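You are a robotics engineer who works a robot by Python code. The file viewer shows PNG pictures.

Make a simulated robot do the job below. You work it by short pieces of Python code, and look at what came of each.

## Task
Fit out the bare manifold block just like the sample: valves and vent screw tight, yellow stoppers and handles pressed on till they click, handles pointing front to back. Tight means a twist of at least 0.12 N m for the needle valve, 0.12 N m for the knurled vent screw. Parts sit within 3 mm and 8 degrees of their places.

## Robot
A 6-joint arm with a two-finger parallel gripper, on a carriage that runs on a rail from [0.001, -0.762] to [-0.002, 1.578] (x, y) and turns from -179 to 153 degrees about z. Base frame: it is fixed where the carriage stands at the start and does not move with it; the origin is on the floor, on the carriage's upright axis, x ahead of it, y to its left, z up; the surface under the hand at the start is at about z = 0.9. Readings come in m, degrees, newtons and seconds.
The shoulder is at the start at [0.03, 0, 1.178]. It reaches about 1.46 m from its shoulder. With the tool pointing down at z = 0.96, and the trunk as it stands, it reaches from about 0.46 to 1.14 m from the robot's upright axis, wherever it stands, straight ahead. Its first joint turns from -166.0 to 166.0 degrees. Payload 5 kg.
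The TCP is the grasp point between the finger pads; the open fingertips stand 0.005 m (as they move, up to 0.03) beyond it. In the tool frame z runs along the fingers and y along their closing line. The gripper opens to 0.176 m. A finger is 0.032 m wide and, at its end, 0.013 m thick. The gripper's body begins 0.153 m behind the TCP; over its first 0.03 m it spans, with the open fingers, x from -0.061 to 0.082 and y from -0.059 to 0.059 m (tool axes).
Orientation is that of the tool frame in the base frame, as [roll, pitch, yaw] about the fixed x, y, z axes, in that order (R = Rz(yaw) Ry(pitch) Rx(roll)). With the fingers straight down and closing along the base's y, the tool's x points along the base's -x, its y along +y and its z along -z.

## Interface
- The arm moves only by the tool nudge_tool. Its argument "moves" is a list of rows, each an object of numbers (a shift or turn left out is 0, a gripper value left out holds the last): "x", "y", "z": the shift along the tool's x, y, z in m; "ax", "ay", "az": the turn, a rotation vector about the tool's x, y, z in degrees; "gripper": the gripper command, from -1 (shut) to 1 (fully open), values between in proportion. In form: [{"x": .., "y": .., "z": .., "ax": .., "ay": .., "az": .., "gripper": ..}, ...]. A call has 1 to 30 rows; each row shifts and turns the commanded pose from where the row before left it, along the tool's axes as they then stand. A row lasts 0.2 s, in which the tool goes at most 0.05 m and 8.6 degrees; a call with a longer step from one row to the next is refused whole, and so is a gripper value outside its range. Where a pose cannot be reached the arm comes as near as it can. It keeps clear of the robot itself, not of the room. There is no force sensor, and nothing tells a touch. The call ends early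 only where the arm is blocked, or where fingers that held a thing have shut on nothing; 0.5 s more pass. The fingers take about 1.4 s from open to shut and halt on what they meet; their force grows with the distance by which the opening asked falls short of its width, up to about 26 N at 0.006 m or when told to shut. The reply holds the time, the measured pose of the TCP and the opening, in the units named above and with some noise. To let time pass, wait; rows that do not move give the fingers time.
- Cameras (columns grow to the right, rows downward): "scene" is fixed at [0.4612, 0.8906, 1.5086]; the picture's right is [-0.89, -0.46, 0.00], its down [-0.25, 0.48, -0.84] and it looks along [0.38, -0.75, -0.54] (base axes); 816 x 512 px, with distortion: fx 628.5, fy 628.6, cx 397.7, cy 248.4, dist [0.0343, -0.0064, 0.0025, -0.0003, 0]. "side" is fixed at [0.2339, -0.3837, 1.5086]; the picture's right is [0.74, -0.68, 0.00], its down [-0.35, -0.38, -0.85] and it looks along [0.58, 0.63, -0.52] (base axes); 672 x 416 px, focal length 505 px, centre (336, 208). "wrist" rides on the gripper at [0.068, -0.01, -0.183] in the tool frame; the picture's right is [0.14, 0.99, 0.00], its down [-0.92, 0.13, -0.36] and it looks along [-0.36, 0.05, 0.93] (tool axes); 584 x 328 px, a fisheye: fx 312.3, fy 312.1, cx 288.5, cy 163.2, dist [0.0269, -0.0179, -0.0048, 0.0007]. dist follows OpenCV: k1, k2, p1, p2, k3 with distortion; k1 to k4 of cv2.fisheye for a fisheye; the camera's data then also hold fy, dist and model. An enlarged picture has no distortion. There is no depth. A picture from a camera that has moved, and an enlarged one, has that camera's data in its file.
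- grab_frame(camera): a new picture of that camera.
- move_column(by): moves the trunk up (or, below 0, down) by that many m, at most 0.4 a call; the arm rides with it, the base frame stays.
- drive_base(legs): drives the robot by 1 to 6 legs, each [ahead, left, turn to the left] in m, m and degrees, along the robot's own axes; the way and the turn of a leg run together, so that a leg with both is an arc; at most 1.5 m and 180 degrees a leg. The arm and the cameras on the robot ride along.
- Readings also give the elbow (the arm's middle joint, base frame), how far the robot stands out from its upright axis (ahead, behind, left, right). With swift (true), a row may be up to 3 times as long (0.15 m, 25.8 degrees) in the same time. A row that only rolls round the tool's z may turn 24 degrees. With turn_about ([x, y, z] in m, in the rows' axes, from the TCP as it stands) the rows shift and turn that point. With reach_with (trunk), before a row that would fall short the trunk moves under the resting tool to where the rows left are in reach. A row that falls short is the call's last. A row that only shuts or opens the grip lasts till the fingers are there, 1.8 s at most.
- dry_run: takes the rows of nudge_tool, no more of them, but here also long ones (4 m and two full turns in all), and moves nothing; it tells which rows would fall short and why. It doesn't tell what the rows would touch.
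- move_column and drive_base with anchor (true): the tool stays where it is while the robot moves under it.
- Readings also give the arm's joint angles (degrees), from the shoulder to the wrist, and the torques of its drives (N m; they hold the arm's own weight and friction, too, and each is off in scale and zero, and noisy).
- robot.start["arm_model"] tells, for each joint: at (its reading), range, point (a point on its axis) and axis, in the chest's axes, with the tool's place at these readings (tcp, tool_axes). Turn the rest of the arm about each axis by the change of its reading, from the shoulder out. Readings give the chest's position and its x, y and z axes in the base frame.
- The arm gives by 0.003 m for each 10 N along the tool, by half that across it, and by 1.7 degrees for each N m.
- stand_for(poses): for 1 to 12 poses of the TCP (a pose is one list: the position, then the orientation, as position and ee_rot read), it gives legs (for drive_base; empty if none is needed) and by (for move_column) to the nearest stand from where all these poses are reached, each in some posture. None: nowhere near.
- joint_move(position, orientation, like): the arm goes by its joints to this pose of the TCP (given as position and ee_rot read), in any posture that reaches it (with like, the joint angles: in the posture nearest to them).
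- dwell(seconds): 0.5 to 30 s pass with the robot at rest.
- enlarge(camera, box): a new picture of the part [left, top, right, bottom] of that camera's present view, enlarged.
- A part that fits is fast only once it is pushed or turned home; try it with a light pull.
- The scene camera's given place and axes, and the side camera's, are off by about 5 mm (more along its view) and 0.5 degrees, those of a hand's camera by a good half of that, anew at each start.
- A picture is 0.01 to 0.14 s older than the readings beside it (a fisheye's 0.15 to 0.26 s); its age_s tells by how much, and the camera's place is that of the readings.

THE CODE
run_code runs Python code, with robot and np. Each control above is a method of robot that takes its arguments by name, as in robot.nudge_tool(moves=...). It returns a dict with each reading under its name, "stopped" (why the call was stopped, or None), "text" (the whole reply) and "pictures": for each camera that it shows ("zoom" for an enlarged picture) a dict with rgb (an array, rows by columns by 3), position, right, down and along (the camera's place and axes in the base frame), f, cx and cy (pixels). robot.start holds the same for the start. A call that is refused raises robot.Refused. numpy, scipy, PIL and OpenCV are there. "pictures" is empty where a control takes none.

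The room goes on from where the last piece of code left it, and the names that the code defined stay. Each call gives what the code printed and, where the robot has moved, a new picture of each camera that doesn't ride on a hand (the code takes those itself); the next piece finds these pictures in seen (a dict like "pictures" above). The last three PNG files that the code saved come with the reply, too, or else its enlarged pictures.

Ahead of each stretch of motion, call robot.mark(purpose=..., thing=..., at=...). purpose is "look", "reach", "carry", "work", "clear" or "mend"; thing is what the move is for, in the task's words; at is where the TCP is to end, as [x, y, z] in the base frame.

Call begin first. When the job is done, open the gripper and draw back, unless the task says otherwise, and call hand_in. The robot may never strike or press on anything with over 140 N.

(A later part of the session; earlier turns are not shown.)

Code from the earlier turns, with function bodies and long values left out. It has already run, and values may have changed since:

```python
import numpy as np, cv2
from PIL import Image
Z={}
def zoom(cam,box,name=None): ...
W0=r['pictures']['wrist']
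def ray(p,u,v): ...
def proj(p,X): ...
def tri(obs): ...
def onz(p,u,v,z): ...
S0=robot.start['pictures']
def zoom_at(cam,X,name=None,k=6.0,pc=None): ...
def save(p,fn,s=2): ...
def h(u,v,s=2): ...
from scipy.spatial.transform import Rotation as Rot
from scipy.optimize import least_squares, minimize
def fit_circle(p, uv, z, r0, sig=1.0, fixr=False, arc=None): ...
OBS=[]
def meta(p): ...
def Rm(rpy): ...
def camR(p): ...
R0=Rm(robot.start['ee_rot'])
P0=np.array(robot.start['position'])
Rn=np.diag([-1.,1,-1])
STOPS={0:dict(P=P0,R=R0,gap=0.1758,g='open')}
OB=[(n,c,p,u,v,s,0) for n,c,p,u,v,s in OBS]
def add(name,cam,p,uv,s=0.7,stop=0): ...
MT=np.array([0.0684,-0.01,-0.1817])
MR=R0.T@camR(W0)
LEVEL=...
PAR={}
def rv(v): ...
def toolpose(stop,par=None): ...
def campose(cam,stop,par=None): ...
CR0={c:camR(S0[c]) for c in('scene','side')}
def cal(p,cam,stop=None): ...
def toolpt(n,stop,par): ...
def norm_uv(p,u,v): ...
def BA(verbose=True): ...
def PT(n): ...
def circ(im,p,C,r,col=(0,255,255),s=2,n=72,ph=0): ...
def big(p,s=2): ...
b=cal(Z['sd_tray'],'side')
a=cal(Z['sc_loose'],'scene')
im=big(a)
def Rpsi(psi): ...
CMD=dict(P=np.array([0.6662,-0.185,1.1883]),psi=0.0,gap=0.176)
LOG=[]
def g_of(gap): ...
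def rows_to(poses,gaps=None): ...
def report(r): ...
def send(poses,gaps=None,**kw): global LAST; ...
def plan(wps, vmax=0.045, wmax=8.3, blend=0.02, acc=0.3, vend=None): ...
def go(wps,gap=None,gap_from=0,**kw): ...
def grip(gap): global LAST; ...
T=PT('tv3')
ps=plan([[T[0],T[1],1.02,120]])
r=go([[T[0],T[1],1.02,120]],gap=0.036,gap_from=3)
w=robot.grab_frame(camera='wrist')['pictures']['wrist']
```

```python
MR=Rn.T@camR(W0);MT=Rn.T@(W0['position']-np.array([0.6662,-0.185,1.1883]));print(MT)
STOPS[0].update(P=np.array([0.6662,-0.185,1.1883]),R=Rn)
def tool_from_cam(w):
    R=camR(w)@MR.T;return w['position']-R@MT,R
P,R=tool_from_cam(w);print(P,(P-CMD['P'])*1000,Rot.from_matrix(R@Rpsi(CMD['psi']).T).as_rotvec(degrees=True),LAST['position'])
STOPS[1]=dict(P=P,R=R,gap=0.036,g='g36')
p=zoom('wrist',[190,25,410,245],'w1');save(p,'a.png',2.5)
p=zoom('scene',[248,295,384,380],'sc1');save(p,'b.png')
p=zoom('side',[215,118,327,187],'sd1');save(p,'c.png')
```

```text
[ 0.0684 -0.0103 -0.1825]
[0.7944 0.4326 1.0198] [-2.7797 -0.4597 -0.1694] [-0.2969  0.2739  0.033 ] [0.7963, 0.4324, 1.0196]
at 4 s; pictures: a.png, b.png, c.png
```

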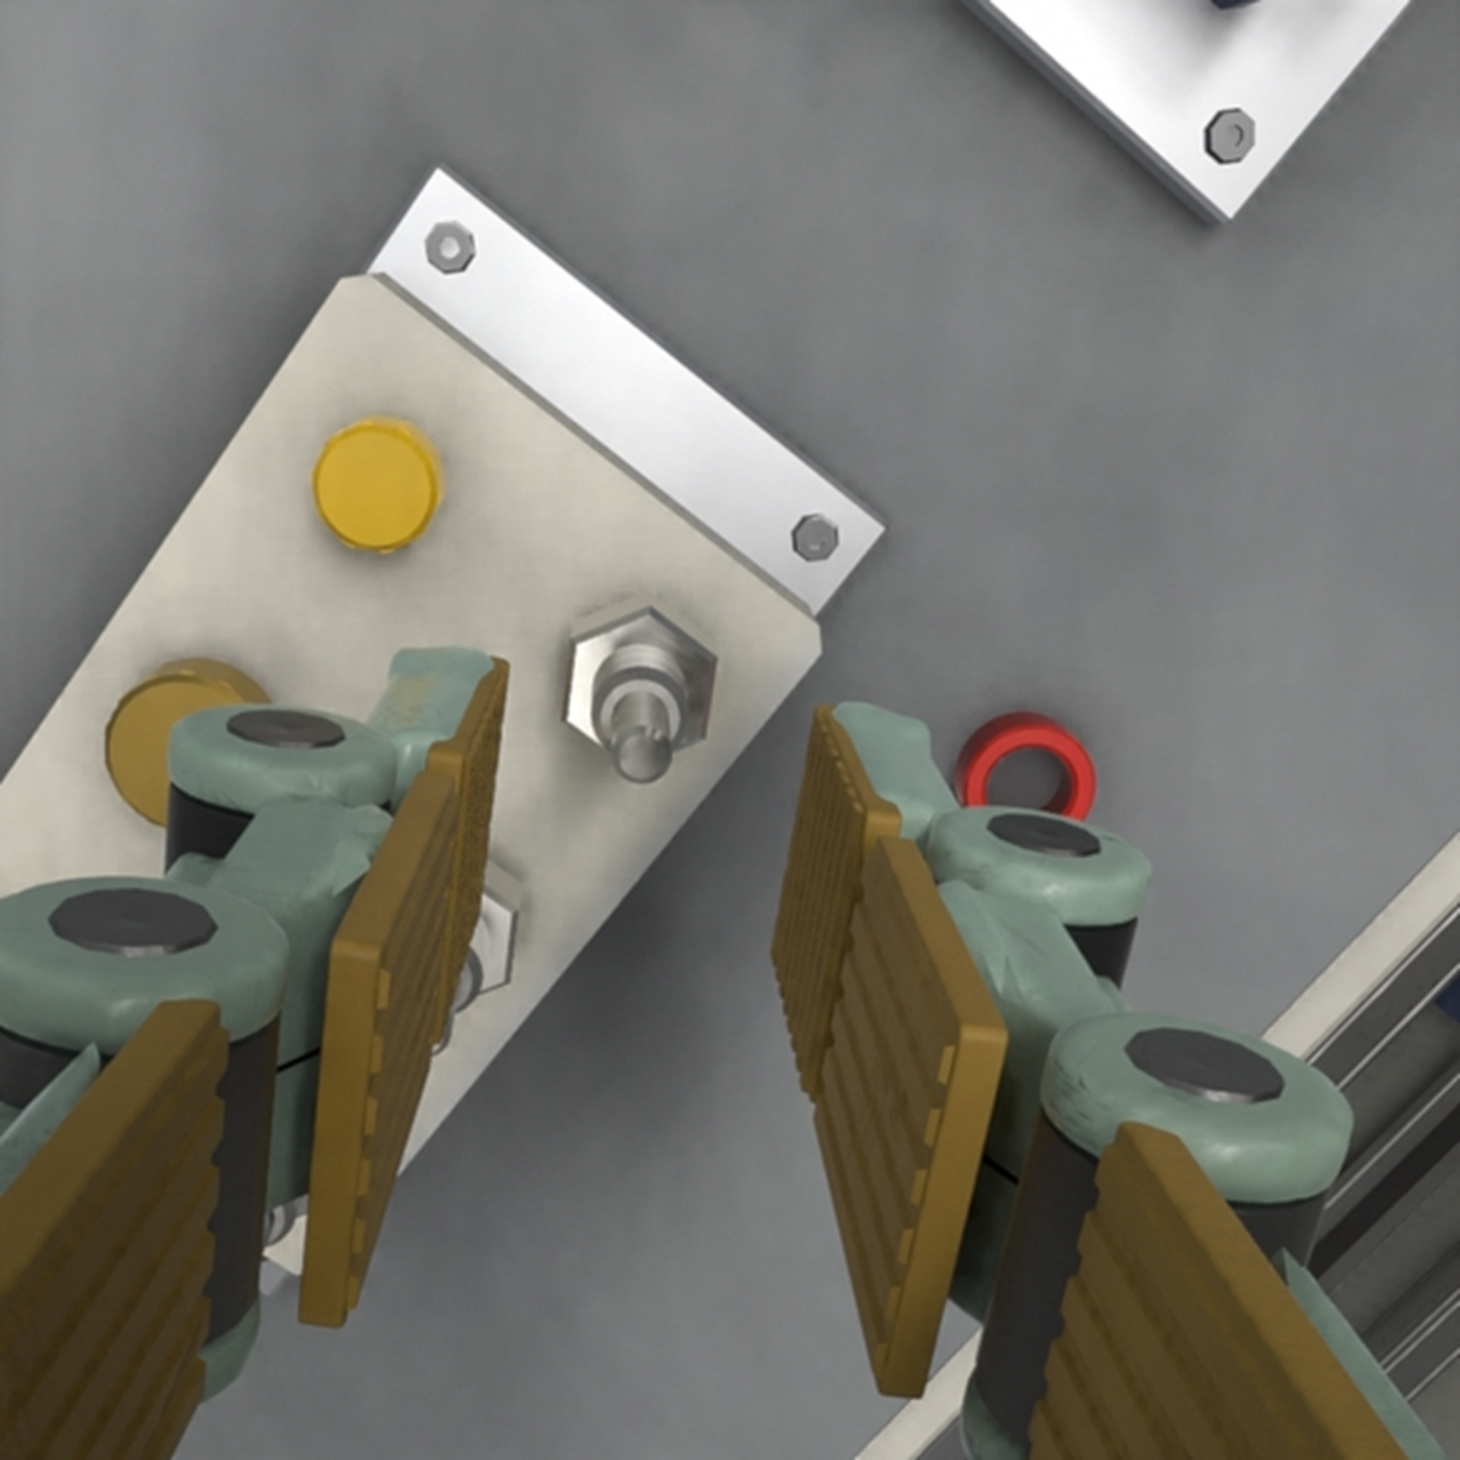

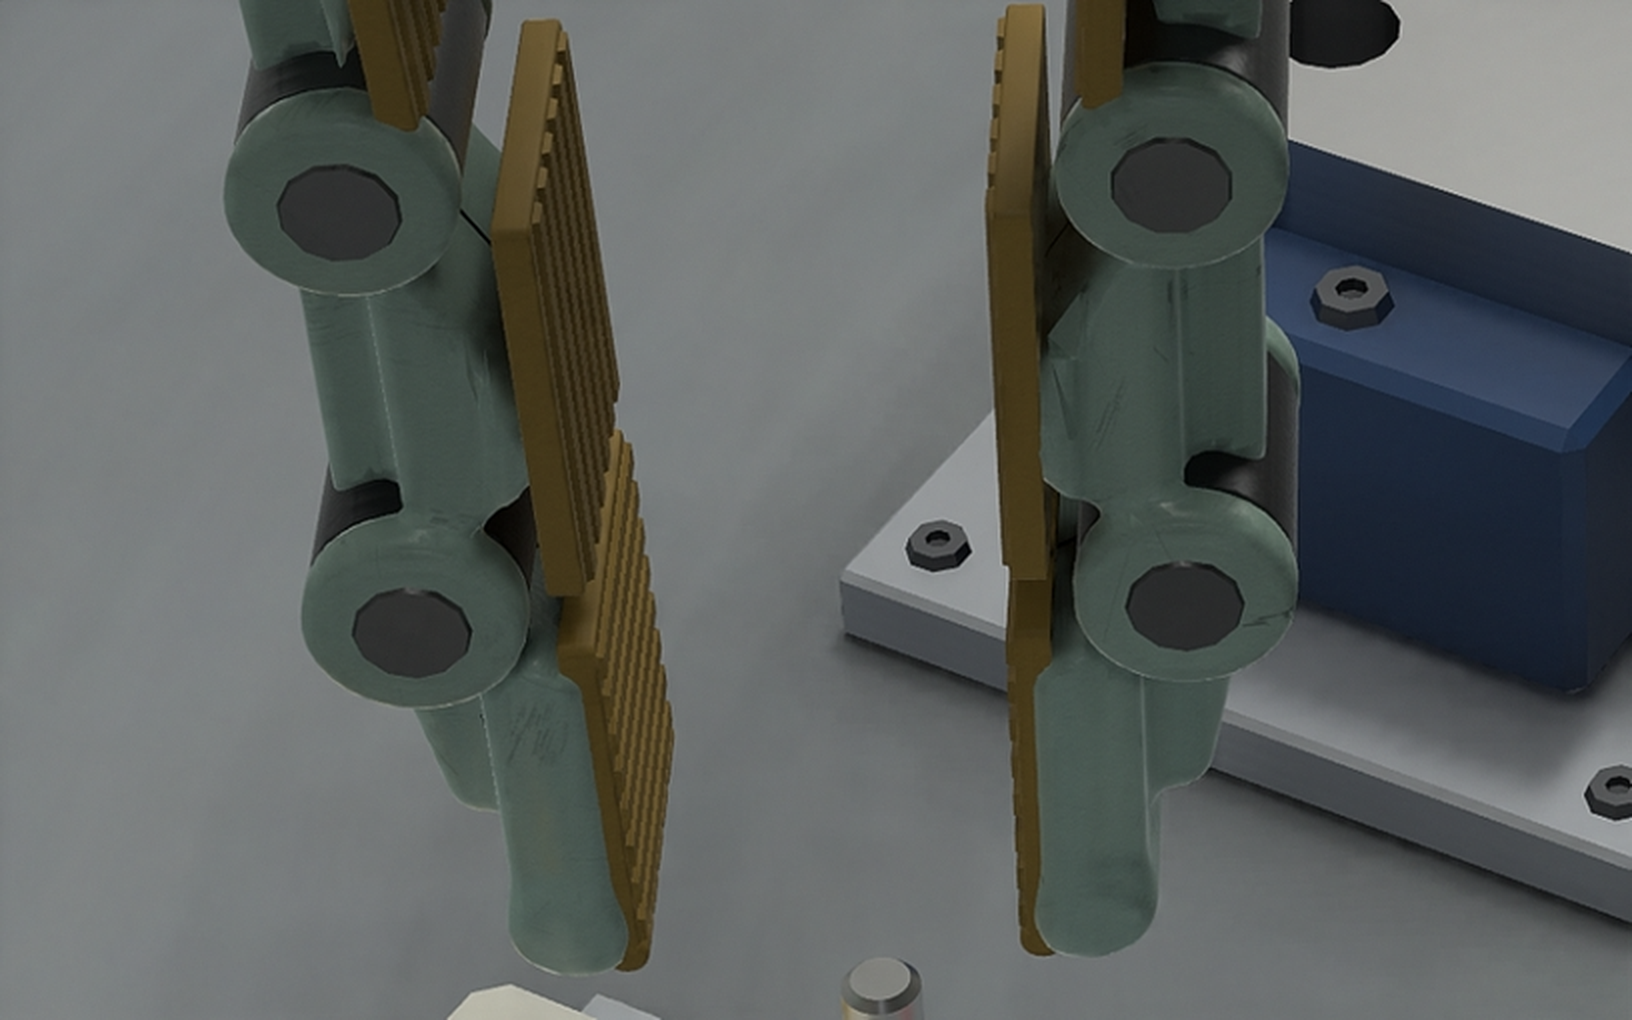

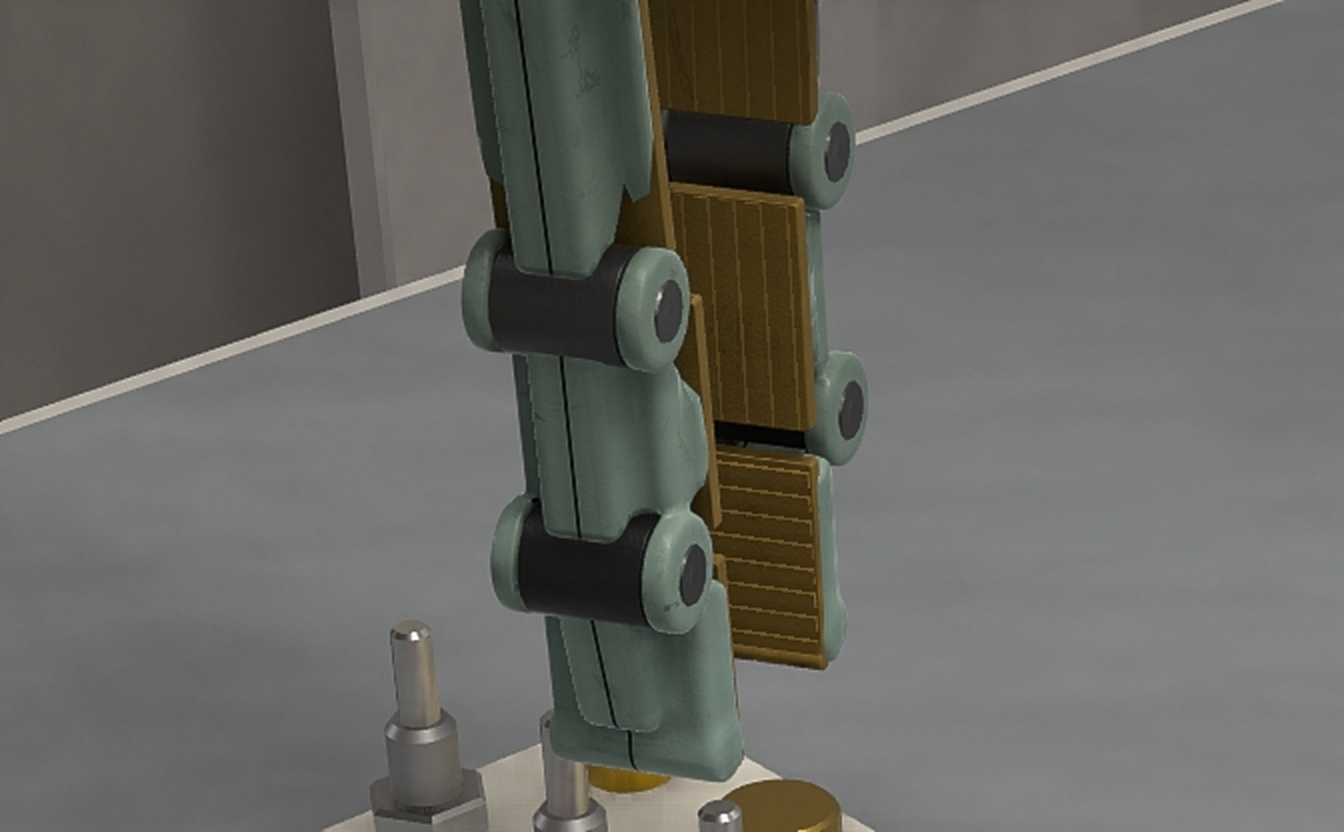

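```python
def addm(stop,zn,s,d,sig=0.8):
    cam={'sd':'side','sc':'scene'}.get(zn[:2],'wrist')
    for n,uv in d.items(): add(n,cam,Z[zn],h(*uv,s),2.0 if n[:2]=='@T' else sig,stop)
addm(1,'w1',2.5,{'ts2':(376,486),'tv3':(641.5,754),'scrB':(1233,136),'red':(1034,785),'tscr1':(449.5,247),'tscr2':(816,539),'@A-':(285,728),'@A+':(1044,834),'@B-':(134,918),'@B+':(1203,1061),'@T-n':(507,661),'@T+n':(816,708),'@T+f':(771,955)})
addm(1,'sc1',2,{'@A-f':(412,634),'@B-f':(339,215),'@A+f':(1185,607),'@B+f':(1172,187),'scrB':(1619,785),'scrD':(938,538)})
addm(1,'sd1',2,{'@A+':(694,575),'@B+':(670,311),'@A-':(852,411),'@B-':(839,152),'@T-n':(824,669)})
add('scrD','scene',Z['sc_work'],(183,385.5))
addm(0,'sd_tray',2,{'tscr1':(1056,555),'tscr2':(757,693)})
PAR[('pt','scrD')]=np.array([0.8684,0.318,0.9087]);LEVEL[-1].append('scrD');LEVEL.append(['tscr1','tscr2'])
PAR[('grip','g36')]=np.array([0,0.024,0,0])
BA()
```

```text
rms 0.6621540141961167
 big tv3 wrist 1 [3.4251 0.1675]
 big scrB wrist 1 [ 4.1078 -0.6705]
 big @A+f scene 1 [ 2.7678 -0.7925]
('cam', 'scene') [ 5.44 -3.68  8.69  1.62 -0.06 -5.3 ] +- [1.1  1.13 1.29 0.89 1.23 0.83]
('cam', 'side') [ 1.24  3.35 -1.36 -0.05 -1.81  3.75] +- [0.95 1.08 1.18 0.83 1.03 0.95]
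('cam', 'wrist') [ 0.51  1.25  0.29 -3.39  4.1  -5.32] +- [0.32 0.47 0.98 1.61 1.19 0.81]
('feat', 'A') [ 17.74  18.4  -40.18] +- [0.18 0.24 0.99]
('feat', 'B') [ 17.71  19.54 -90.14] +- [0.2  0.27 0.99]
('feat', 'T') [15.93  1.03  5.03] +- [0.18 0.3  0.94]
('stop', 0) [ 0.07  0.    0.04 -1.   -2.81  0.65] +- [0.29 0.3  0.27 0.89 1.78 1.  ]
('pt', 'v1') [838.79 263.95 961.05] +- [0.38 0.33 1.04]
('pt', 'v2') [838.99 209.98 961.03] +- [0.38 0.32 1.04]
('pt', 'v3') [839.16 155.93 961.03] +- [0.38 0.33 1.04]
('pt', 's1') [791.76 259.83 961.04] +- [0.35 0.32 1.04]
('pt', 'vent') [791.93 209.87 961.02] +- [0.34 0.31 1.04]
('pt', 's2') [792.14 159.81 960.99] +- [0.35 0.32 1.04]
('pt', 'tv1') [793.74 529.75 969.2 ] +- [0.45 0.46 1.07]
('pt', 'tv2') [793.92 479.78 969.2 ] +- [0.43 0.43 1.07]
('pt', 'tv3') [794.27 430.03 969.17] +- [0.42 0.39 1.06]
('pt', 'ts1') [841.71 530.   931.4 ] +- [0.5  0.49 1.1 ]
('pt', 'tvent') [841.9  479.99 931.42] +- [0.5  0.46 1.11]
('pt', 'ts2') [842.26 430.1  931.36] +- [0.45 0.4  1.1 ]
('pt', 'blue') [ 903.15 -160.94  908.35] +- [0.65 0.54 1.08]
('pt', 'black') [749.96 -40.64 908.37] +- [0.44 0.42 1.07]
('pt', 'hA') [925.55 -61.53 918.19] +- [0.63 0.48 1.08]
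('pt', 'hB') [ 752.35 -140.8   918.17] +- [0.48 0.46 1.08]
('pt', 'hC') [767.74  52.92 918.21] +- [0.46 0.48 1.08]
('pt', 'green') [970.07 152.77 908.35] +- [0.62 0.45 1.08]
('pt', 'red') [729.   407.7  908.36] +- [0.37 0.37 1.07]
('pt', 'scrA') [865.67 103.99 910.49] +- [0.6  0.48 1.07]
('pt', 'scrB') [772.72 315.74 910.52] +- [0.38 0.35 1.07]
('pt', 'scrC') [773.44 103.69 910.46] +- [0.44 0.42 1.07]
('grip', 'open') [0.01 0.   0.17 0.  ] +- [0.1  0.01 0.23 0.1 ]
('pt', 'scrD') [864.95 315.46 910.49] +- [0.5  0.44 1.07]
('grip', 'g36') [-0.52 25.26 -0.15 -1.59] +- [0.3  0.32 0.23 3.75]
('stop', 1) [ -0.05   0.04  -0.04 -12.89   2.09  -3.62] +- [0.29 0.3  0.27 2.03 1.42 1.78]
('pt', 'tscr1') [854.93 399.46 903.27] +- [0.5  0.48 1.12]
('pt', 'tscr2') [782.89 398.96 903.26] +- [0.45 0.45 1.12]
at 4 s; pictures: none, as the robot has not moved
```

```python
import inspect
SP=np.array([.001]*3+[.005]*3)
def BA(verbose=True,show=2.5,only=None):
    for n,c,p,u,v,s,st in OB:
        PAR.setdefault(('stop',st),np.zeros(6))
    for n,c,p,u,v,s,st in OB:
        if n[0]=='@': PAR.setdefault(('grip',STOPS[st]['g']),np.array([0,0.025,0,0]))
        elif ('pt',n) not in PAR: PAR[('pt',n)]=tri([(cal(o[2],o[1],o[6]),o[3],o[4]) for o in OB if o[0]==n])[0]
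    keys=list(PAR);sz=np.cumsum([0]+[len(PAR[k]) for k in keys])
    NU=[norm_uv(o[2],o[3],o[4]) for o in OB]
    def un(x): return {k:x[sz[i]:sz[i+1]] for i,k in enumerate(keys)}
    def res(x):
        par=un(x);out=[];cc={};tc={}
        for (n,c,p,u,v,s,st),nu in zip(OB,NU):
            key=(c,st if c=='wrist' else 0)
            if key not in cc: cc[key]=campose(c,st,par)
            o,R=cc[key]
            if n[0]=='@':
                if st not in tc: tc[st]=toolpose(st,par)
                P,Rt=tc[st];X=P+Rt@toolpt(n,st,par)
            else: X=par[('pt',n)]
            d=R.T@(X-o);out.append((d[:2]/d[2]-nu)*p['f']/s)
        for k in keys:
            if k[0]=='cam': out.append(par[k]/(np.array([.004,.004,.008,.007,.007,.007])*(0.55 if k[1]=='wrist' else 1)))
            if k[0]=='stop': out.append(par[k]/SP)
            if k[0]=='grip': out.append(par[k]/(np.array([.0001,.00001,.0003,.0001]) if k[1]=='open' else np.array([.001,.05,.0003,.02])))
        out.append((par[('feat','T')]-[.016,.001,.005])/[.001,.001,.0007])
        for L in LEVEL:
            z=np.array([par[('pt',n)][2] for n in L]);out.append((z-z.mean())/0.0001)
        return np.concatenate(out)
    x0=np.concatenate([PAR[k] for k in keys])
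    sol=least_squares(res,x0,x_scale=0.001,method='lm',max_nfev=len(x0)*6)
    PAR.update(un(sol.x));sd_=un(np.sqrt(np.diag(np.linalg.pinv(sol.jac.T@sol.jac))))
    r=res(sol.x)[:2*len(OB)].reshape(-1,2)
    print('rms',np.sqrt((r**2).mean()))
    for o,e in zip(OB,r):
        if np.abs(e).max()>show: print(' big',o[0],o[1],o[6],e)
    if verbose:
        for k in keys:
            if only is None or k[0]!='pt' or k[1] in only: print(k,np.round(PAR[k]*1000,2),'+-',np.round(sd_[k]*1000,2))
BA(show=1.3,only=['v1','v3','tv3','tv1','blue'])
for i in range(2):
    w=robot.grab_frame(camera='wrist')['pictures']['wrist'];print(w['position'],w['along'])
print(Z['w1']['position'],Z['w1']['along'],Z['w1']['f'],Z['w1']['cx'],Z['w1']['cy'],Z['w1']['rgb'].shape)
```

```text
rms 0.5773253118259104
 big tv3 scene 0 [-1.735   0.1632]
 big tvent wrist 0 [-1.5083  0.941 ]
 big tv3 wrist 1 [2.5078 0.2961]
 big scrB wrist 1 [ 1.7026 -0.9688]
 big @A-f scene 1 [ 1.591  -0.0912]
 big @A+f scene 1 [ 2.4174 -0.4702]
 big @A- side 1 [1.5622 0.5534]
('cam', 'scene') [ 4.81 -3.61  7.96  1.56  0.4  -5.64] +- [1.68 1.19 2.13 0.89 1.72 1.27]
('cam', 'side') [ 0.54  2.7  -1.91 -0.74 -1.1   3.65] +- [1.51 1.23 1.96 1.02 1.61 1.22]
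('cam', 'wrist') [ 0.49  1.74  0.14 -0.76  4.02 -5.2 ] +- [0.32 0.45 0.84 1.87 1.23 0.8 ]
('feat', 'A') [ 17.72  18.45 -40.33] +- [0.18 0.29 0.75]
('feat', 'B') [ 17.54  19.62 -90.25] +- [0.21 0.32 0.77]
('feat', 'T') [15.94  1.11  5.05] +- [0.18 0.32 0.67]
('stop', 0) [ 0.12  0.16  0.28 -1.48 -5.38  0.62] +- [0.87 0.94 0.75 1.06 2.22 1.83]
('pt', 'v1') [838.97 264.09 960.87] +- [0.82 0.81 1.07]
('pt', 'v3') [839.32 156.   960.86] +- [0.8  0.77 1.07]
('pt', 'tv1') [794.01 530.07 968.87] +- [1.   1.11 1.1 ]
('pt', 'tv3') [794.56 430.28 968.84] +- [0.9  0.96 1.09]
('pt', 'blue') [ 903.39 -161.14  908.14] +- [1.07 1.04 1.13]
('grip', 'open') [0.01 0.   0.14 0.  ] +- [0.1  0.01 0.22 0.1 ]
('grip', 'g36') [-0.58 25.38 -0.16 -2.02] +- [0.31 0.33 0.22 3.6 ]
('stop', 1) [  0.1    0.28  -0.28 -14.28   4.75  -7.97] +- [0.87 0.94 0.76 1.89 1.81 2.21]
[0.8384 0.3795 1.2024] [-0.2262  0.2791 -0.9332]
[0.8384 0.3795 1.2024] [-0.2262  0.2791 -0.9332]
[0.8384 0.3795 1.2024] [-0.2262  0.2791 -0.9332] 743.6 258.6 372.2 (584, 584, 3)
at 4 s; pictures: none, as the robot has not moved
```

```python
def dwell(s=0.5):
    global LAST
    r=robot.dwell(seconds=s);LAST=r;LOG.append((dict(CMD),{k:v for k,v in r.items() if k!='pictures'}));report(r);return r
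def campos():
    w=robot.grab_frame(camera='wrist')['pictures']['wrist'];P,R=tool_from_cam(w)
    print('   cam-derived err mm',np.round((P-CMD['P'])*1000,2),'rot',np.round(Rot.from_matrix(R@Rpsi(CMD['psi']).T).as_rotvec(degrees=True),2));return P,R,w
dwell();P,R,w=campos()
for cam,box,n in(('wrist',[190,25,410,245],'w1'),('scene',[248,295,384,380],'sc1'),('side',[215,118,327,187],'sd1')):
    zoom(cam,box,n+'b')
def track(a,b,uv,hw=22,sr=14):
    A=cv2.cvtColor(a['rgb'],cv2.COLOR_RGB2GRAY).astype(np.float32);B=cv2.cvtColor(b['rgb'],cv2.COLOR_RGB2GRAY).astype(np.float32)
    t=cv2.getRectSubPix(A,(2*hw+1,2*hw+1),(float(uv[0]),float(uv[1])));s=cv2.getRectSubPix(B,(2*(hw+sr)+1,2*(hw+sr)+1),(float(uv[0]),float(uv[1])))
    m=cv2.matchTemplate(s,t,cv2.TM_CCOEFF_NORMED);y,x=np.unravel_index(m[1:-1,1:-1].argmax(),(m.shape[0]-2,m.shape[1]-2));y+=1;x+=1
    dx=0.5*(m[y,x-1]-m[y,x+1])/(m[y,x-1]-2*m[y,x]+m[y,x+1]);dy=0.5*(m[y-1,x]-m[y+1,x])/(m[y-1,x]-2*m[y,x]+m[y+1,x])
    return np.array([x+dx-sr,y+dy-sr])
for o in OB:
    if o[6]==1:
        n={'wrist':'w1','scene':'sc1','side':'sd1'}[o[1]];print(o[0],o[1],track(Z[n],Z[n+'b'],o[3:5]).round(2))
```

```text
t 4.5 stopped None cmd [0.7972 0.4331 1.02  ] 120.0 err mm [-1.4 -1.8 -0.5] rot err [-0.19  0.12 -0.2 ] gap 0.0358
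   j [-29.5, 44.3, 0.0, 84.5, -0.1, 51.4, -90.4] tq [-0.2, -73.75, 1.54, -27.84, -0.04, -0.12, -0.14] chest [0.0003, 0.0001, 1.1772]
   cam-derived err mm [-2.01 -1.8   0.73] rot [ 0.01  0.15 -0.06]
ts2 wrist [ 8.61 -6.55]
tv3 wrist [ 8.23 -4.63]
scrB wrist [14.57 -4.56]
red wrist [4.7  0.94]
tscr1 wrist [ 9.96 -7.35]
tscr2 wrist [ 9.67 -4.41]
@A- wrist [1.21 0.05]
@A+ wrist [0.88 0.27]
@B- wrist [0.2  0.01]
@B+ wrist [0.16 0.  ]
@T-n wrist [ 0.36 -0.12]
@T+n wrist [1.98 3.93]
@T+f wrist [ 0.13 -0.09]
@A-f scene [ 1.38 -4.35]
@B-f scene [ 3.14 -5.74]
@A+f scene [ 1.51 -2.05]
@B+f scene [ 3.73 -3.02]
scrB scene [0.01 0.01]
scrD scene [0. 0.]
@A+ side [ 0.07 -0.39]
@B+ side [0.23 0.39]
@A- side [-0.08 -1.47]
@B- side [ 0.09 -0.37]
@T-n side [-0.37 -1.66]
at 5 s; pictures: scene, side, 037_zoom.png, 038_zoom.png, 039_zoom.png
```

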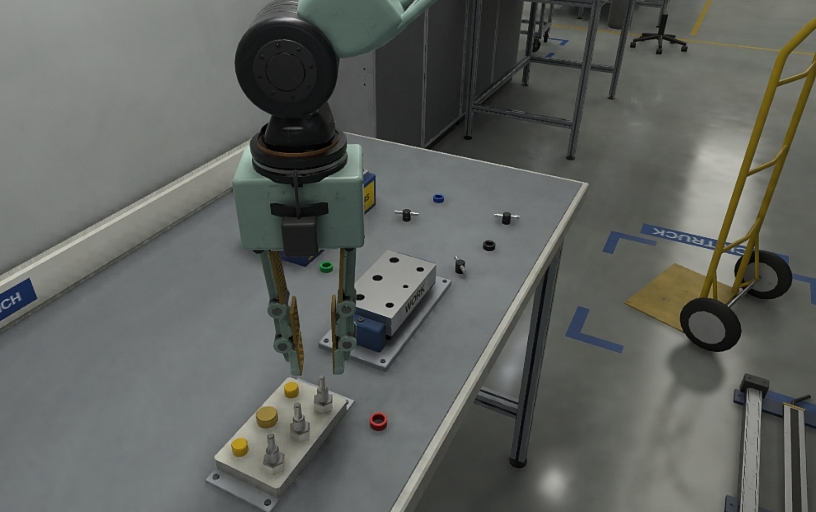

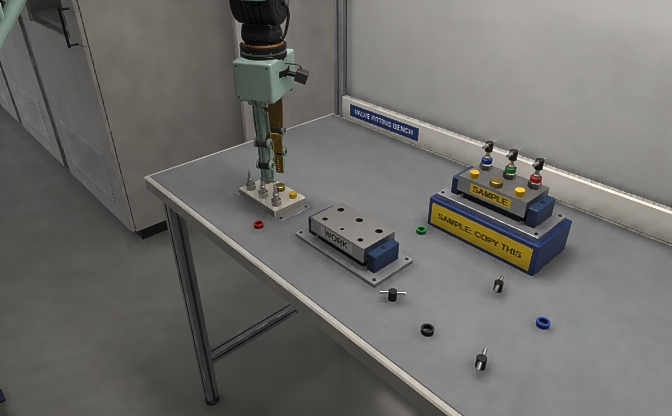

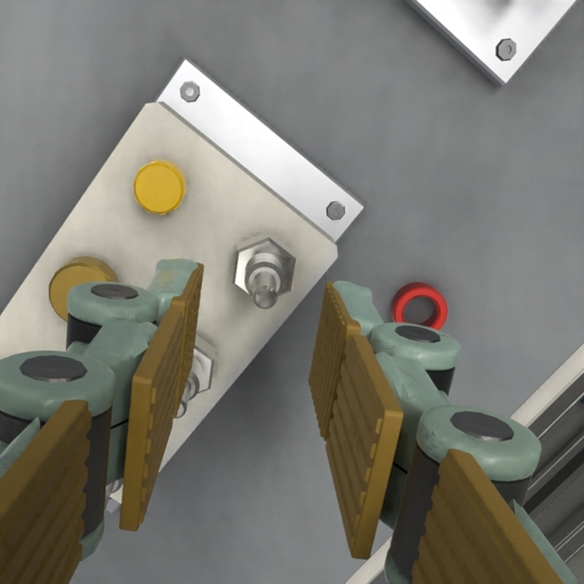

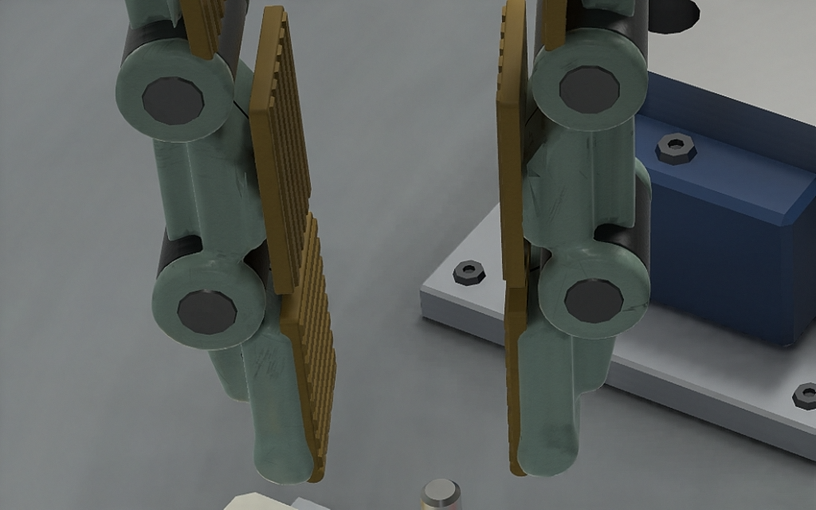

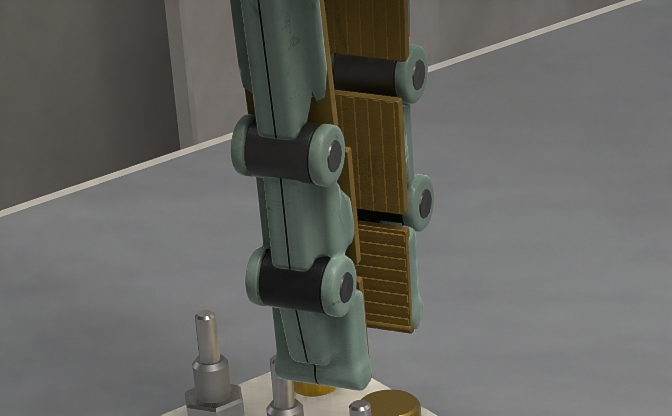

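```python
OB1=[o for o in OB if o[6]==1];OB[:]=[o for o in OB if o[6]!=1]
for o in OB1:
    n={'wrist':'w1','scene':'sc1','side':'sd1'}[o[1]]
    d=track(Z[n],Z[n+'b'],o[3:5],hw=22 if o[0]!='tv3' else 13,sr=18)
    if o[0][:2]=='@T' and o[1]=='wrist' or (o[0][0]=='@' and o[1]=='wrist'): d=np.zeros(2)
    if o[0]=='red': continue
    add(o[0],o[1],Z[n+'b'],np.array(o[3:5])+d,o[5],1)
Pm=np.array(LAST['position']);Rr=Rm(LAST['ee_rot'])
STOPS[1].update(P=(P+Pm)/2,R=Rot.from_matrix([R,Rr]).mean().as_matrix());PAR[('stop',1)]=np.zeros(6)
SP=np.array([.0005]*3+[.002]*3)
BA(show=1.3)
Pt,Rt=toolpose(1);print('tool',Pt,Pt-CMD['P'],'valve in tool',Rt.T@(PT('tv3')-Pt))
```

```text
rms 0.3817939851131512
 big tvent wrist 0 [-1.3419  1.2045]
('cam', 'scene') [ 3.14 -4.34 11.64  1.58  2.66 -5.28] +- [1.15 1.   1.41 0.84 1.24 0.9 ]
('cam', 'side') [ 0.83  2.98 -0.11 -0.96  0.02  4.68] +- [1.05 1.   1.3  0.87 1.12 0.94]
('cam', 'wrist') [ 0.86  1.31  1.1  -4.16  1.46 -5.85] +- [0.31 0.39 0.78 1.39 1.19 0.77]
('feat', 'A') [ 17.42  18.15 -39.87] +- [0.17 0.24 0.75]
('feat', 'B') [ 17.4   19.34 -89.6 ] +- [0.19 0.27 0.75]
('feat', 'T') [15.87  0.64  5.01] +- [0.18 0.29 0.67]
('stop', 0) [-0.11  0.04  0.17  0.27 -1.24 -0.55] +- [0.46 0.49 0.42 0.93 1.5  1.16]
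('pt', 'v1') [839.32 262.36 960.92] +- [0.48 0.45 0.86]
('pt', 'v2') [839.41 208.48 960.91] +- [0.47 0.44 0.86]
('pt', 'v3') [839.47 154.52 960.92] +- [0.47 0.44 0.86]
('pt', 's1') [792.38 258.33 960.91] +- [0.45 0.44 0.86]
('pt', 'vent') [792.45 208.45 960.91] +- [0.44 0.43 0.86]
('pt', 's2') [792.56 158.47 960.89] +- [0.44 0.42 0.86]
('pt', 'tv1') [794.97 527.79 968.89] +- [0.58 0.63 0.9 ]
('pt', 'tv2') [795.04 477.89 968.89] +- [0.56 0.59 0.89]
('pt', 'tv3') [795.15 427.95 968.86] +- [0.51 0.53 0.89]
('pt', 'ts1') [842.83 527.88 931.03] +- [0.62 0.65 0.94]
('pt', 'tvent') [842.89 477.97 931.12] +- [0.6  0.61 0.95]
('pt', 'ts2') [843.1  427.84 930.99] +- [0.56 0.55 0.93]
('pt', 'blue') [ 902.73 -161.91  908.41] +- [0.71 0.65 0.91]
('pt', 'black') [750.03 -41.55 908.43] +- [0.51 0.51 0.9 ]
('pt', 'hA') [925.16 -62.69 918.36] +- [0.68 0.58 0.91]
('pt', 'hB') [ 752.23 -141.51  918.35] +- [0.56 0.58 0.91]
('pt', 'hC') [767.89  51.82 918.38] +- [0.53 0.55 0.91]
('pt', 'green') [970.   151.07 908.38] +- [0.68 0.54 0.91]
('pt', 'red') [729.93 406.09 908.39] +- [0.5  0.52 0.9 ]
('pt', 'scrA') [865.79 102.58 910.51] +- [0.65 0.55 0.91]
('pt', 'scrB') [773.33 314.02 910.53] +- [0.48 0.47 0.9 ]
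('pt', 'scrC') [773.72 102.44 910.49] +- [0.51 0.5  0.9 ]
('grip', 'open') [0.   0.   0.02 0.  ] +- [0.1  0.01 0.22 0.1 ]
('pt', 'scrD') [865.4  313.84 910.51] +- [0.58 0.54 0.91]
('grip', 'g36') [-0.42 25.09 -0.07 -1.84] +- [0.29 0.31 0.22 3.59]
('stop', 1) [ 0.12  0.08 -0.16 -0.44 -0.07  1.14] +- [0.46 0.49 0.42 1.36 1.39 1.44]
('pt', 'tscr1') [855.17 396.51 903.75] +- [0.6  0.58 0.96]
('pt', 'tscr2') [783.19 396.43 903.74] +- [0.55 0.57 0.96]
tool [0.7956 0.4314 1.02  ] [-0.0016 -0.0017 -0.    ] valve in tool [0.0027 0.0019 0.0511]
at 5 s; pictures: none, as the robot has not moved
```

```python
OFF=np.array([-0.0012,-0.0013,0.0])
T=PT('tv3');ZTRAY=T[2]-0.0506;ZB=PT('v2')[2]
G=np.array([T[0],T[1],ZTRAY+0.0035+0.0301]);print(G)
go([[*(G+[0,0,0.04]-OFF),120,0.02],[*(G-OFF),120,0.015]])
dwell();P,R,w=campos()
p=zoom('wrist',[230,95,350,215],'w2');save(p,'a.png',2)
p=zoom_at('scene',G+[0,0,0.005],'sc2',k=5);save(p,'b.png')
```

```text
[0.7951 0.4279 0.9519]
rows 6
t 6.1 stopped None cmd [0.7963 0.4292 0.9519] 120.0 err mm [0.4 0.8 0.3] rot err [-0.24  0.21 -0.2 ] gap 0.0358
   j [-29.3, 47.9, 0.0, 86.3, -0.1, 46.1, -90.5] tq [-0.96, -76.24, 1.42, -26.05, -0.18, -0.03, -0.1] chest [0.0004, 0.0002, 1.1772]
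t 6.6 stopped None cmd [0.7963 0.4292 0.9519] 120.0 err mm [0.3 0.6 0.8] rot err [-0.19  0.12 -0.2 ] gap 0.0358
   j [-29.3, 47.8, 0.0, 86.4, -0.1, 46.0, -90.5] tq [-0.53, -75.48, 1.75, -25.92, -0.05, -0.12, -0.13] chest [0.0003, 0.0001, 1.1772]
   cam-derived err mm [-0.09 -0.03  0.91] rot [-0.09  0.2  -0.03]
at 7 s; pictures: scene, side, a.png, b.png
```

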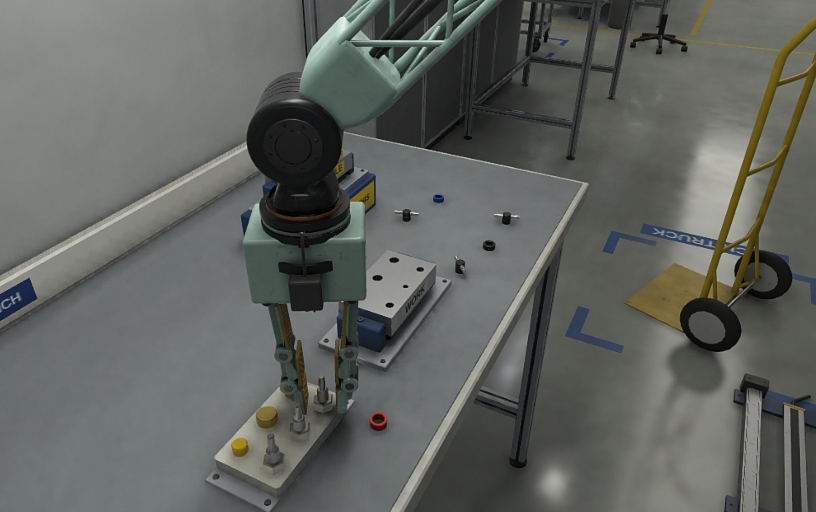

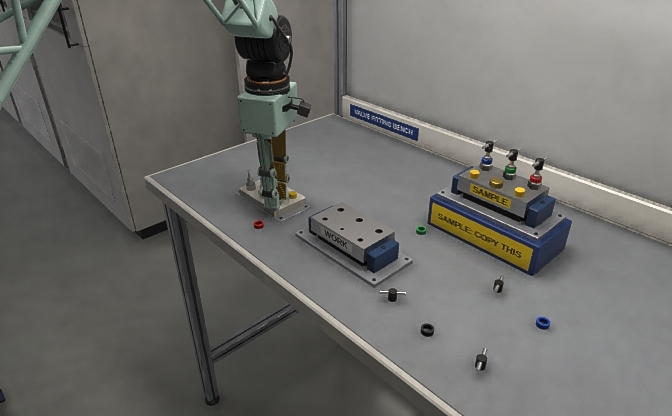

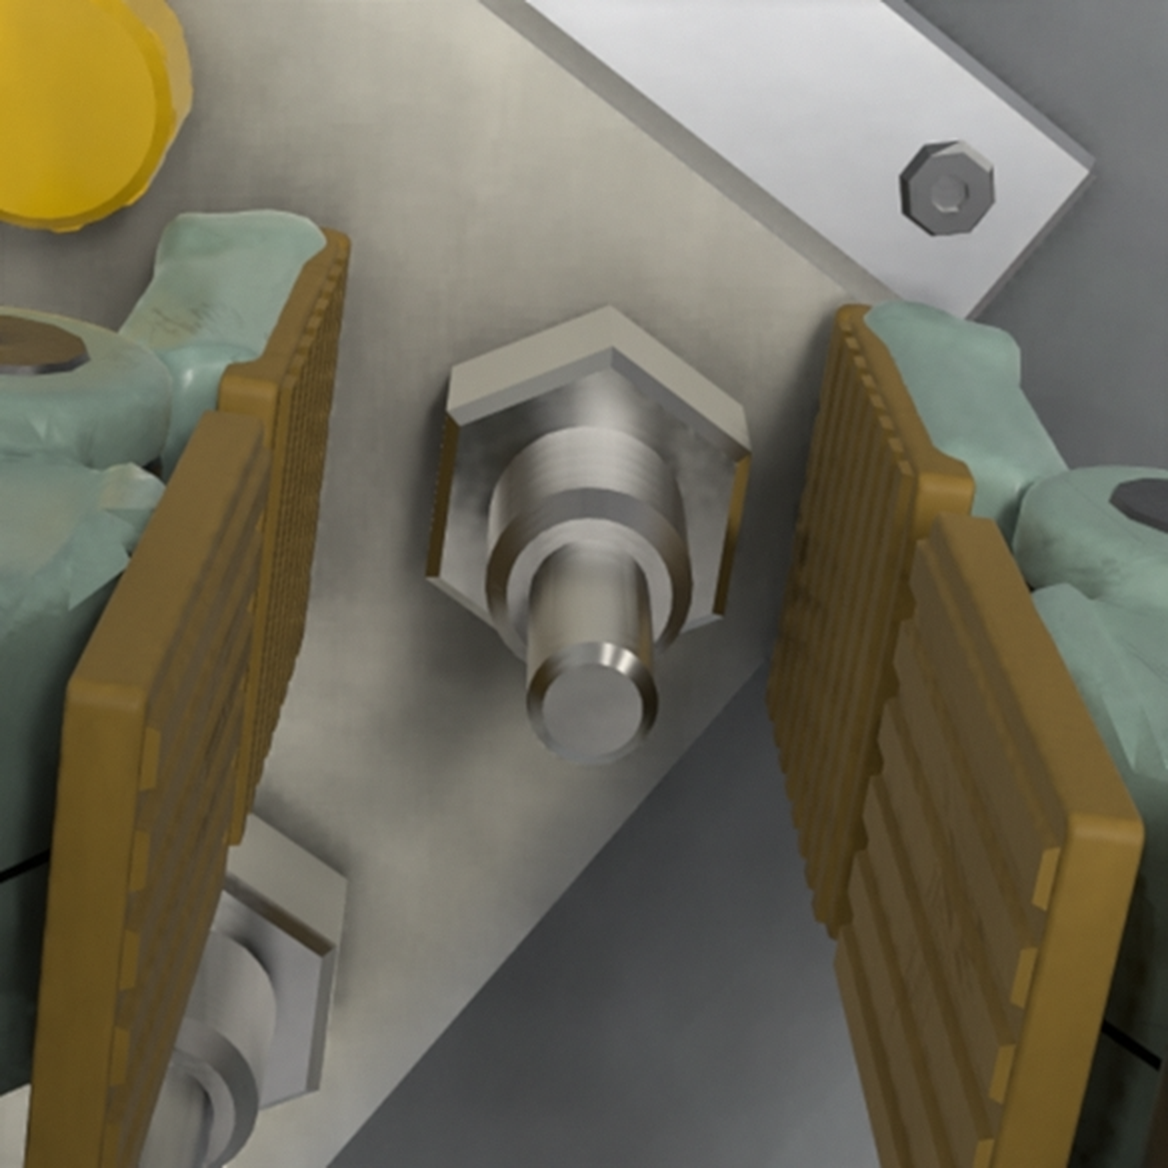

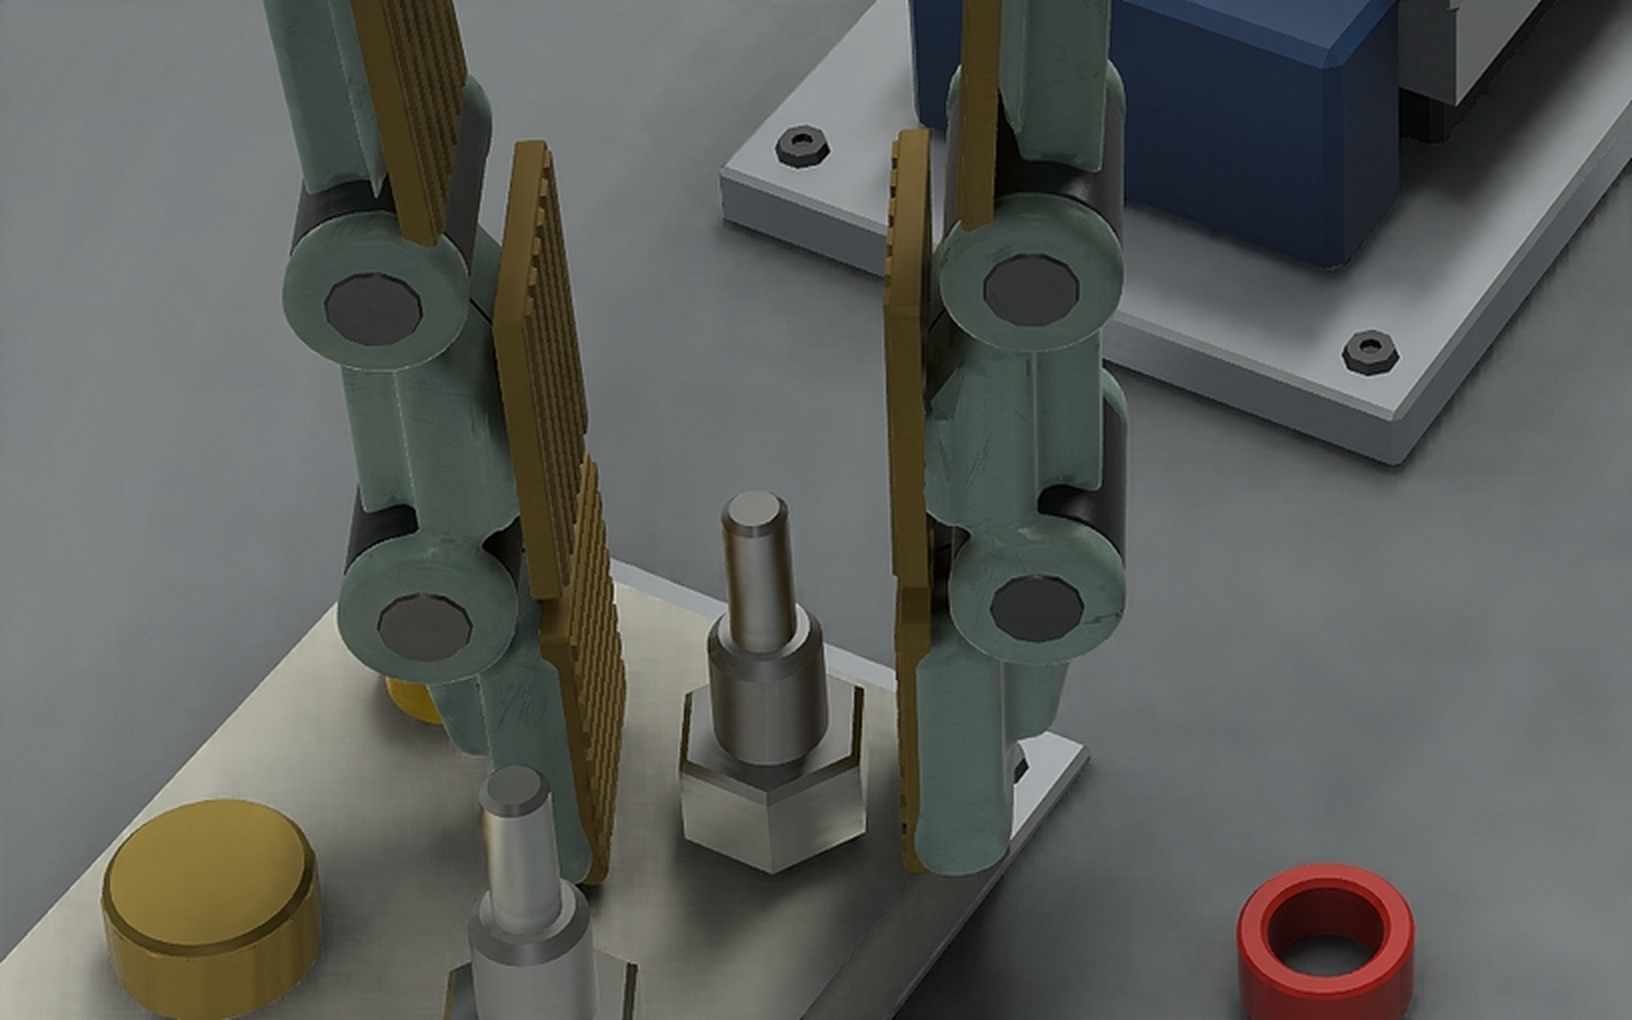

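```python
def newstop(gap,g):
    P,R,w=campos();k=max(STOPS)+1
    STOPS[k]=dict(P=(P+np.array(LAST['position']))/2,R=Rot.from_matrix([R,Rm(LAST['ee_rot'])]).mean().as_matrix(),gap=gap,g=g,cmd=CMD['P'].copy(),psi=CMD['psi']);return k
k=newstop(0.036,'g36')
addm(k,'w2',2,{'tv3':(592,712),'tscr2':(950,192)})
addm(k,'sc2',2,{'@A-f':(425,629),'@B-f':(373,310),'@A+f':(1037,609),'@B+f':(1030,291),'tv3':(754,508),'scrB':(1370,346),'scrD':(802,140)})
BA(show=1.5,only=['v1','v2','v3','tv3'])
Pt,Rt=toolpose(k);print('tool',Pt,Pt-CMD['P'],'valve hex in tool',Rt.T@(PT('tv3')-[0,0,0.043]-Pt), PT('tv3')-Pt)
```

```text
cam-derived err mm [-0.09 -0.03  0.91] rot [-0.09  0.2  -0.03]
rms 0.38265706432326685
('cam', 'scene') [ 3.29 -4.17 10.78  1.49  2.36 -5.37] +- [1.07 0.97 1.24 0.81 1.19 0.81]
('cam', 'side') [ 0.8   3.02 -0.48 -0.94 -0.19  4.5 ] +- [1.02 0.99 1.25 0.82 1.05 0.92]
('cam', 'wrist') [ 0.84  1.34  1.04 -4.17  1.43 -5.85] +- [0.31 0.38 0.77 1.35 1.16 0.77]
('feat', 'A') [ 17.39  18.21 -39.84] +- [0.16 0.23 0.75]
('feat', 'B') [ 17.37  19.38 -89.64] +- [0.19 0.26 0.75]
('feat', 'T') [15.87  0.67  5.01] +- [0.18 0.29 0.67]
('stop', 0) [-0.17  0.05  0.18  0.32 -1.26 -0.28] +- [0.45 0.48 0.4  0.92 1.49 1.11]
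('pt', 'v1') [839.31 262.71 960.75] +- [0.4  0.37 0.82]
('pt', 'v2') [839.42 208.79 960.74] +- [0.4  0.37 0.82]
('pt', 'v3') [839.49 154.79 960.75] +- [0.41 0.38 0.82]
('pt', 'tv3') [794.98 428.39 968.71] +- [0.39 0.38 0.83]
('grip', 'open') [0. 0. 0. 0.] +- [0.1  0.01 0.22 0.1 ]
('grip', 'g36') [-0.46 25.06 -0.07 -1.74] +- [0.29 0.3  0.22 3.54]
('stop', 1) [ 0.05  0.48 -0.31 -0.83 -0.07  1.28] +- [0.34 0.35 0.33 1.29 1.31 1.41]
('stop', 2) [ 0.14 -0.42  0.13  0.94  0.39  0.16] +- [0.34 0.36 0.35 1.7  1.58 1.72]
tool [0.7966 0.4291 0.9529] [ 0.0002 -0.0002  0.001 ] valve hex in tool [-0.0002  0.0016  0.0272] [-0.0016 -0.0007  0.0158]
at 7 s; pictures: none, as the robot has not moved
```

```python
OFF=np.zeros(3)
q=np.r_[CMD['P']+[-0.0014,-0.0008,-0.0005],120]
send([q],[0.028]);grip(0.0);dwell()
k=newstop(LAST['finger_gap'],'hex')
p=zoom('wrist',[230,95,350,215],'w3');save(p,'a.png',2)
p=zoom_at('scene',G+[0,0,0.005],'sc3',k=5);save(p,'b.png')
```

```text
t 7.3 stopped None cmd [0.7949 0.4284 0.9514] 120.0 err mm [1.8 1.  0.4] rot err [-0.19  0.12 -0.2 ] gap 0.0276
   j [-29.3, 47.8, 0.0, 86.7, -0.1, 45.7, -90.5] tq [-0.86, -74.74, 2.14, -26.36, -0.12, 0.01, -0.15] chest [0.0003, 0.0001, 1.1772]
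t 8.1 stopped None cmd [0.7949 0.4284 0.9514] 120.0 err mm [1.8 1.  0.3] rot err [-0.19  0.12 -0.2 ] gap 0.0222
   j [-29.3, 47.8, 0.0, 86.7, -0.1, 45.7, -90.5] tq [-0.74, -74.84, 1.99, -26.27, -0.07, -0.02, -0.09] chest [0.0003, 0.0001, 1.1772]
t 8.6 stopped None cmd [0.7949 0.4284 0.9514] 120.0 err mm [1.8 1.  0.3] rot err [-0.19  0.12 -0.2 ] gap 0.0222
   j [-29.3, 47.8, 0.0, 86.7, -0.1, 45.7, -90.5] tq [-0.46, -75.31, 2.09, -26.35, 0.0, -0.1, -0.11] chest [0.0003, 0.0001, 1.1772]
   cam-derived err mm [-1.43 -0.23  0.17] rot [-0.09  0.28 -0.02]
at 9 s; pictures: scene, side, a.png, b.png
```

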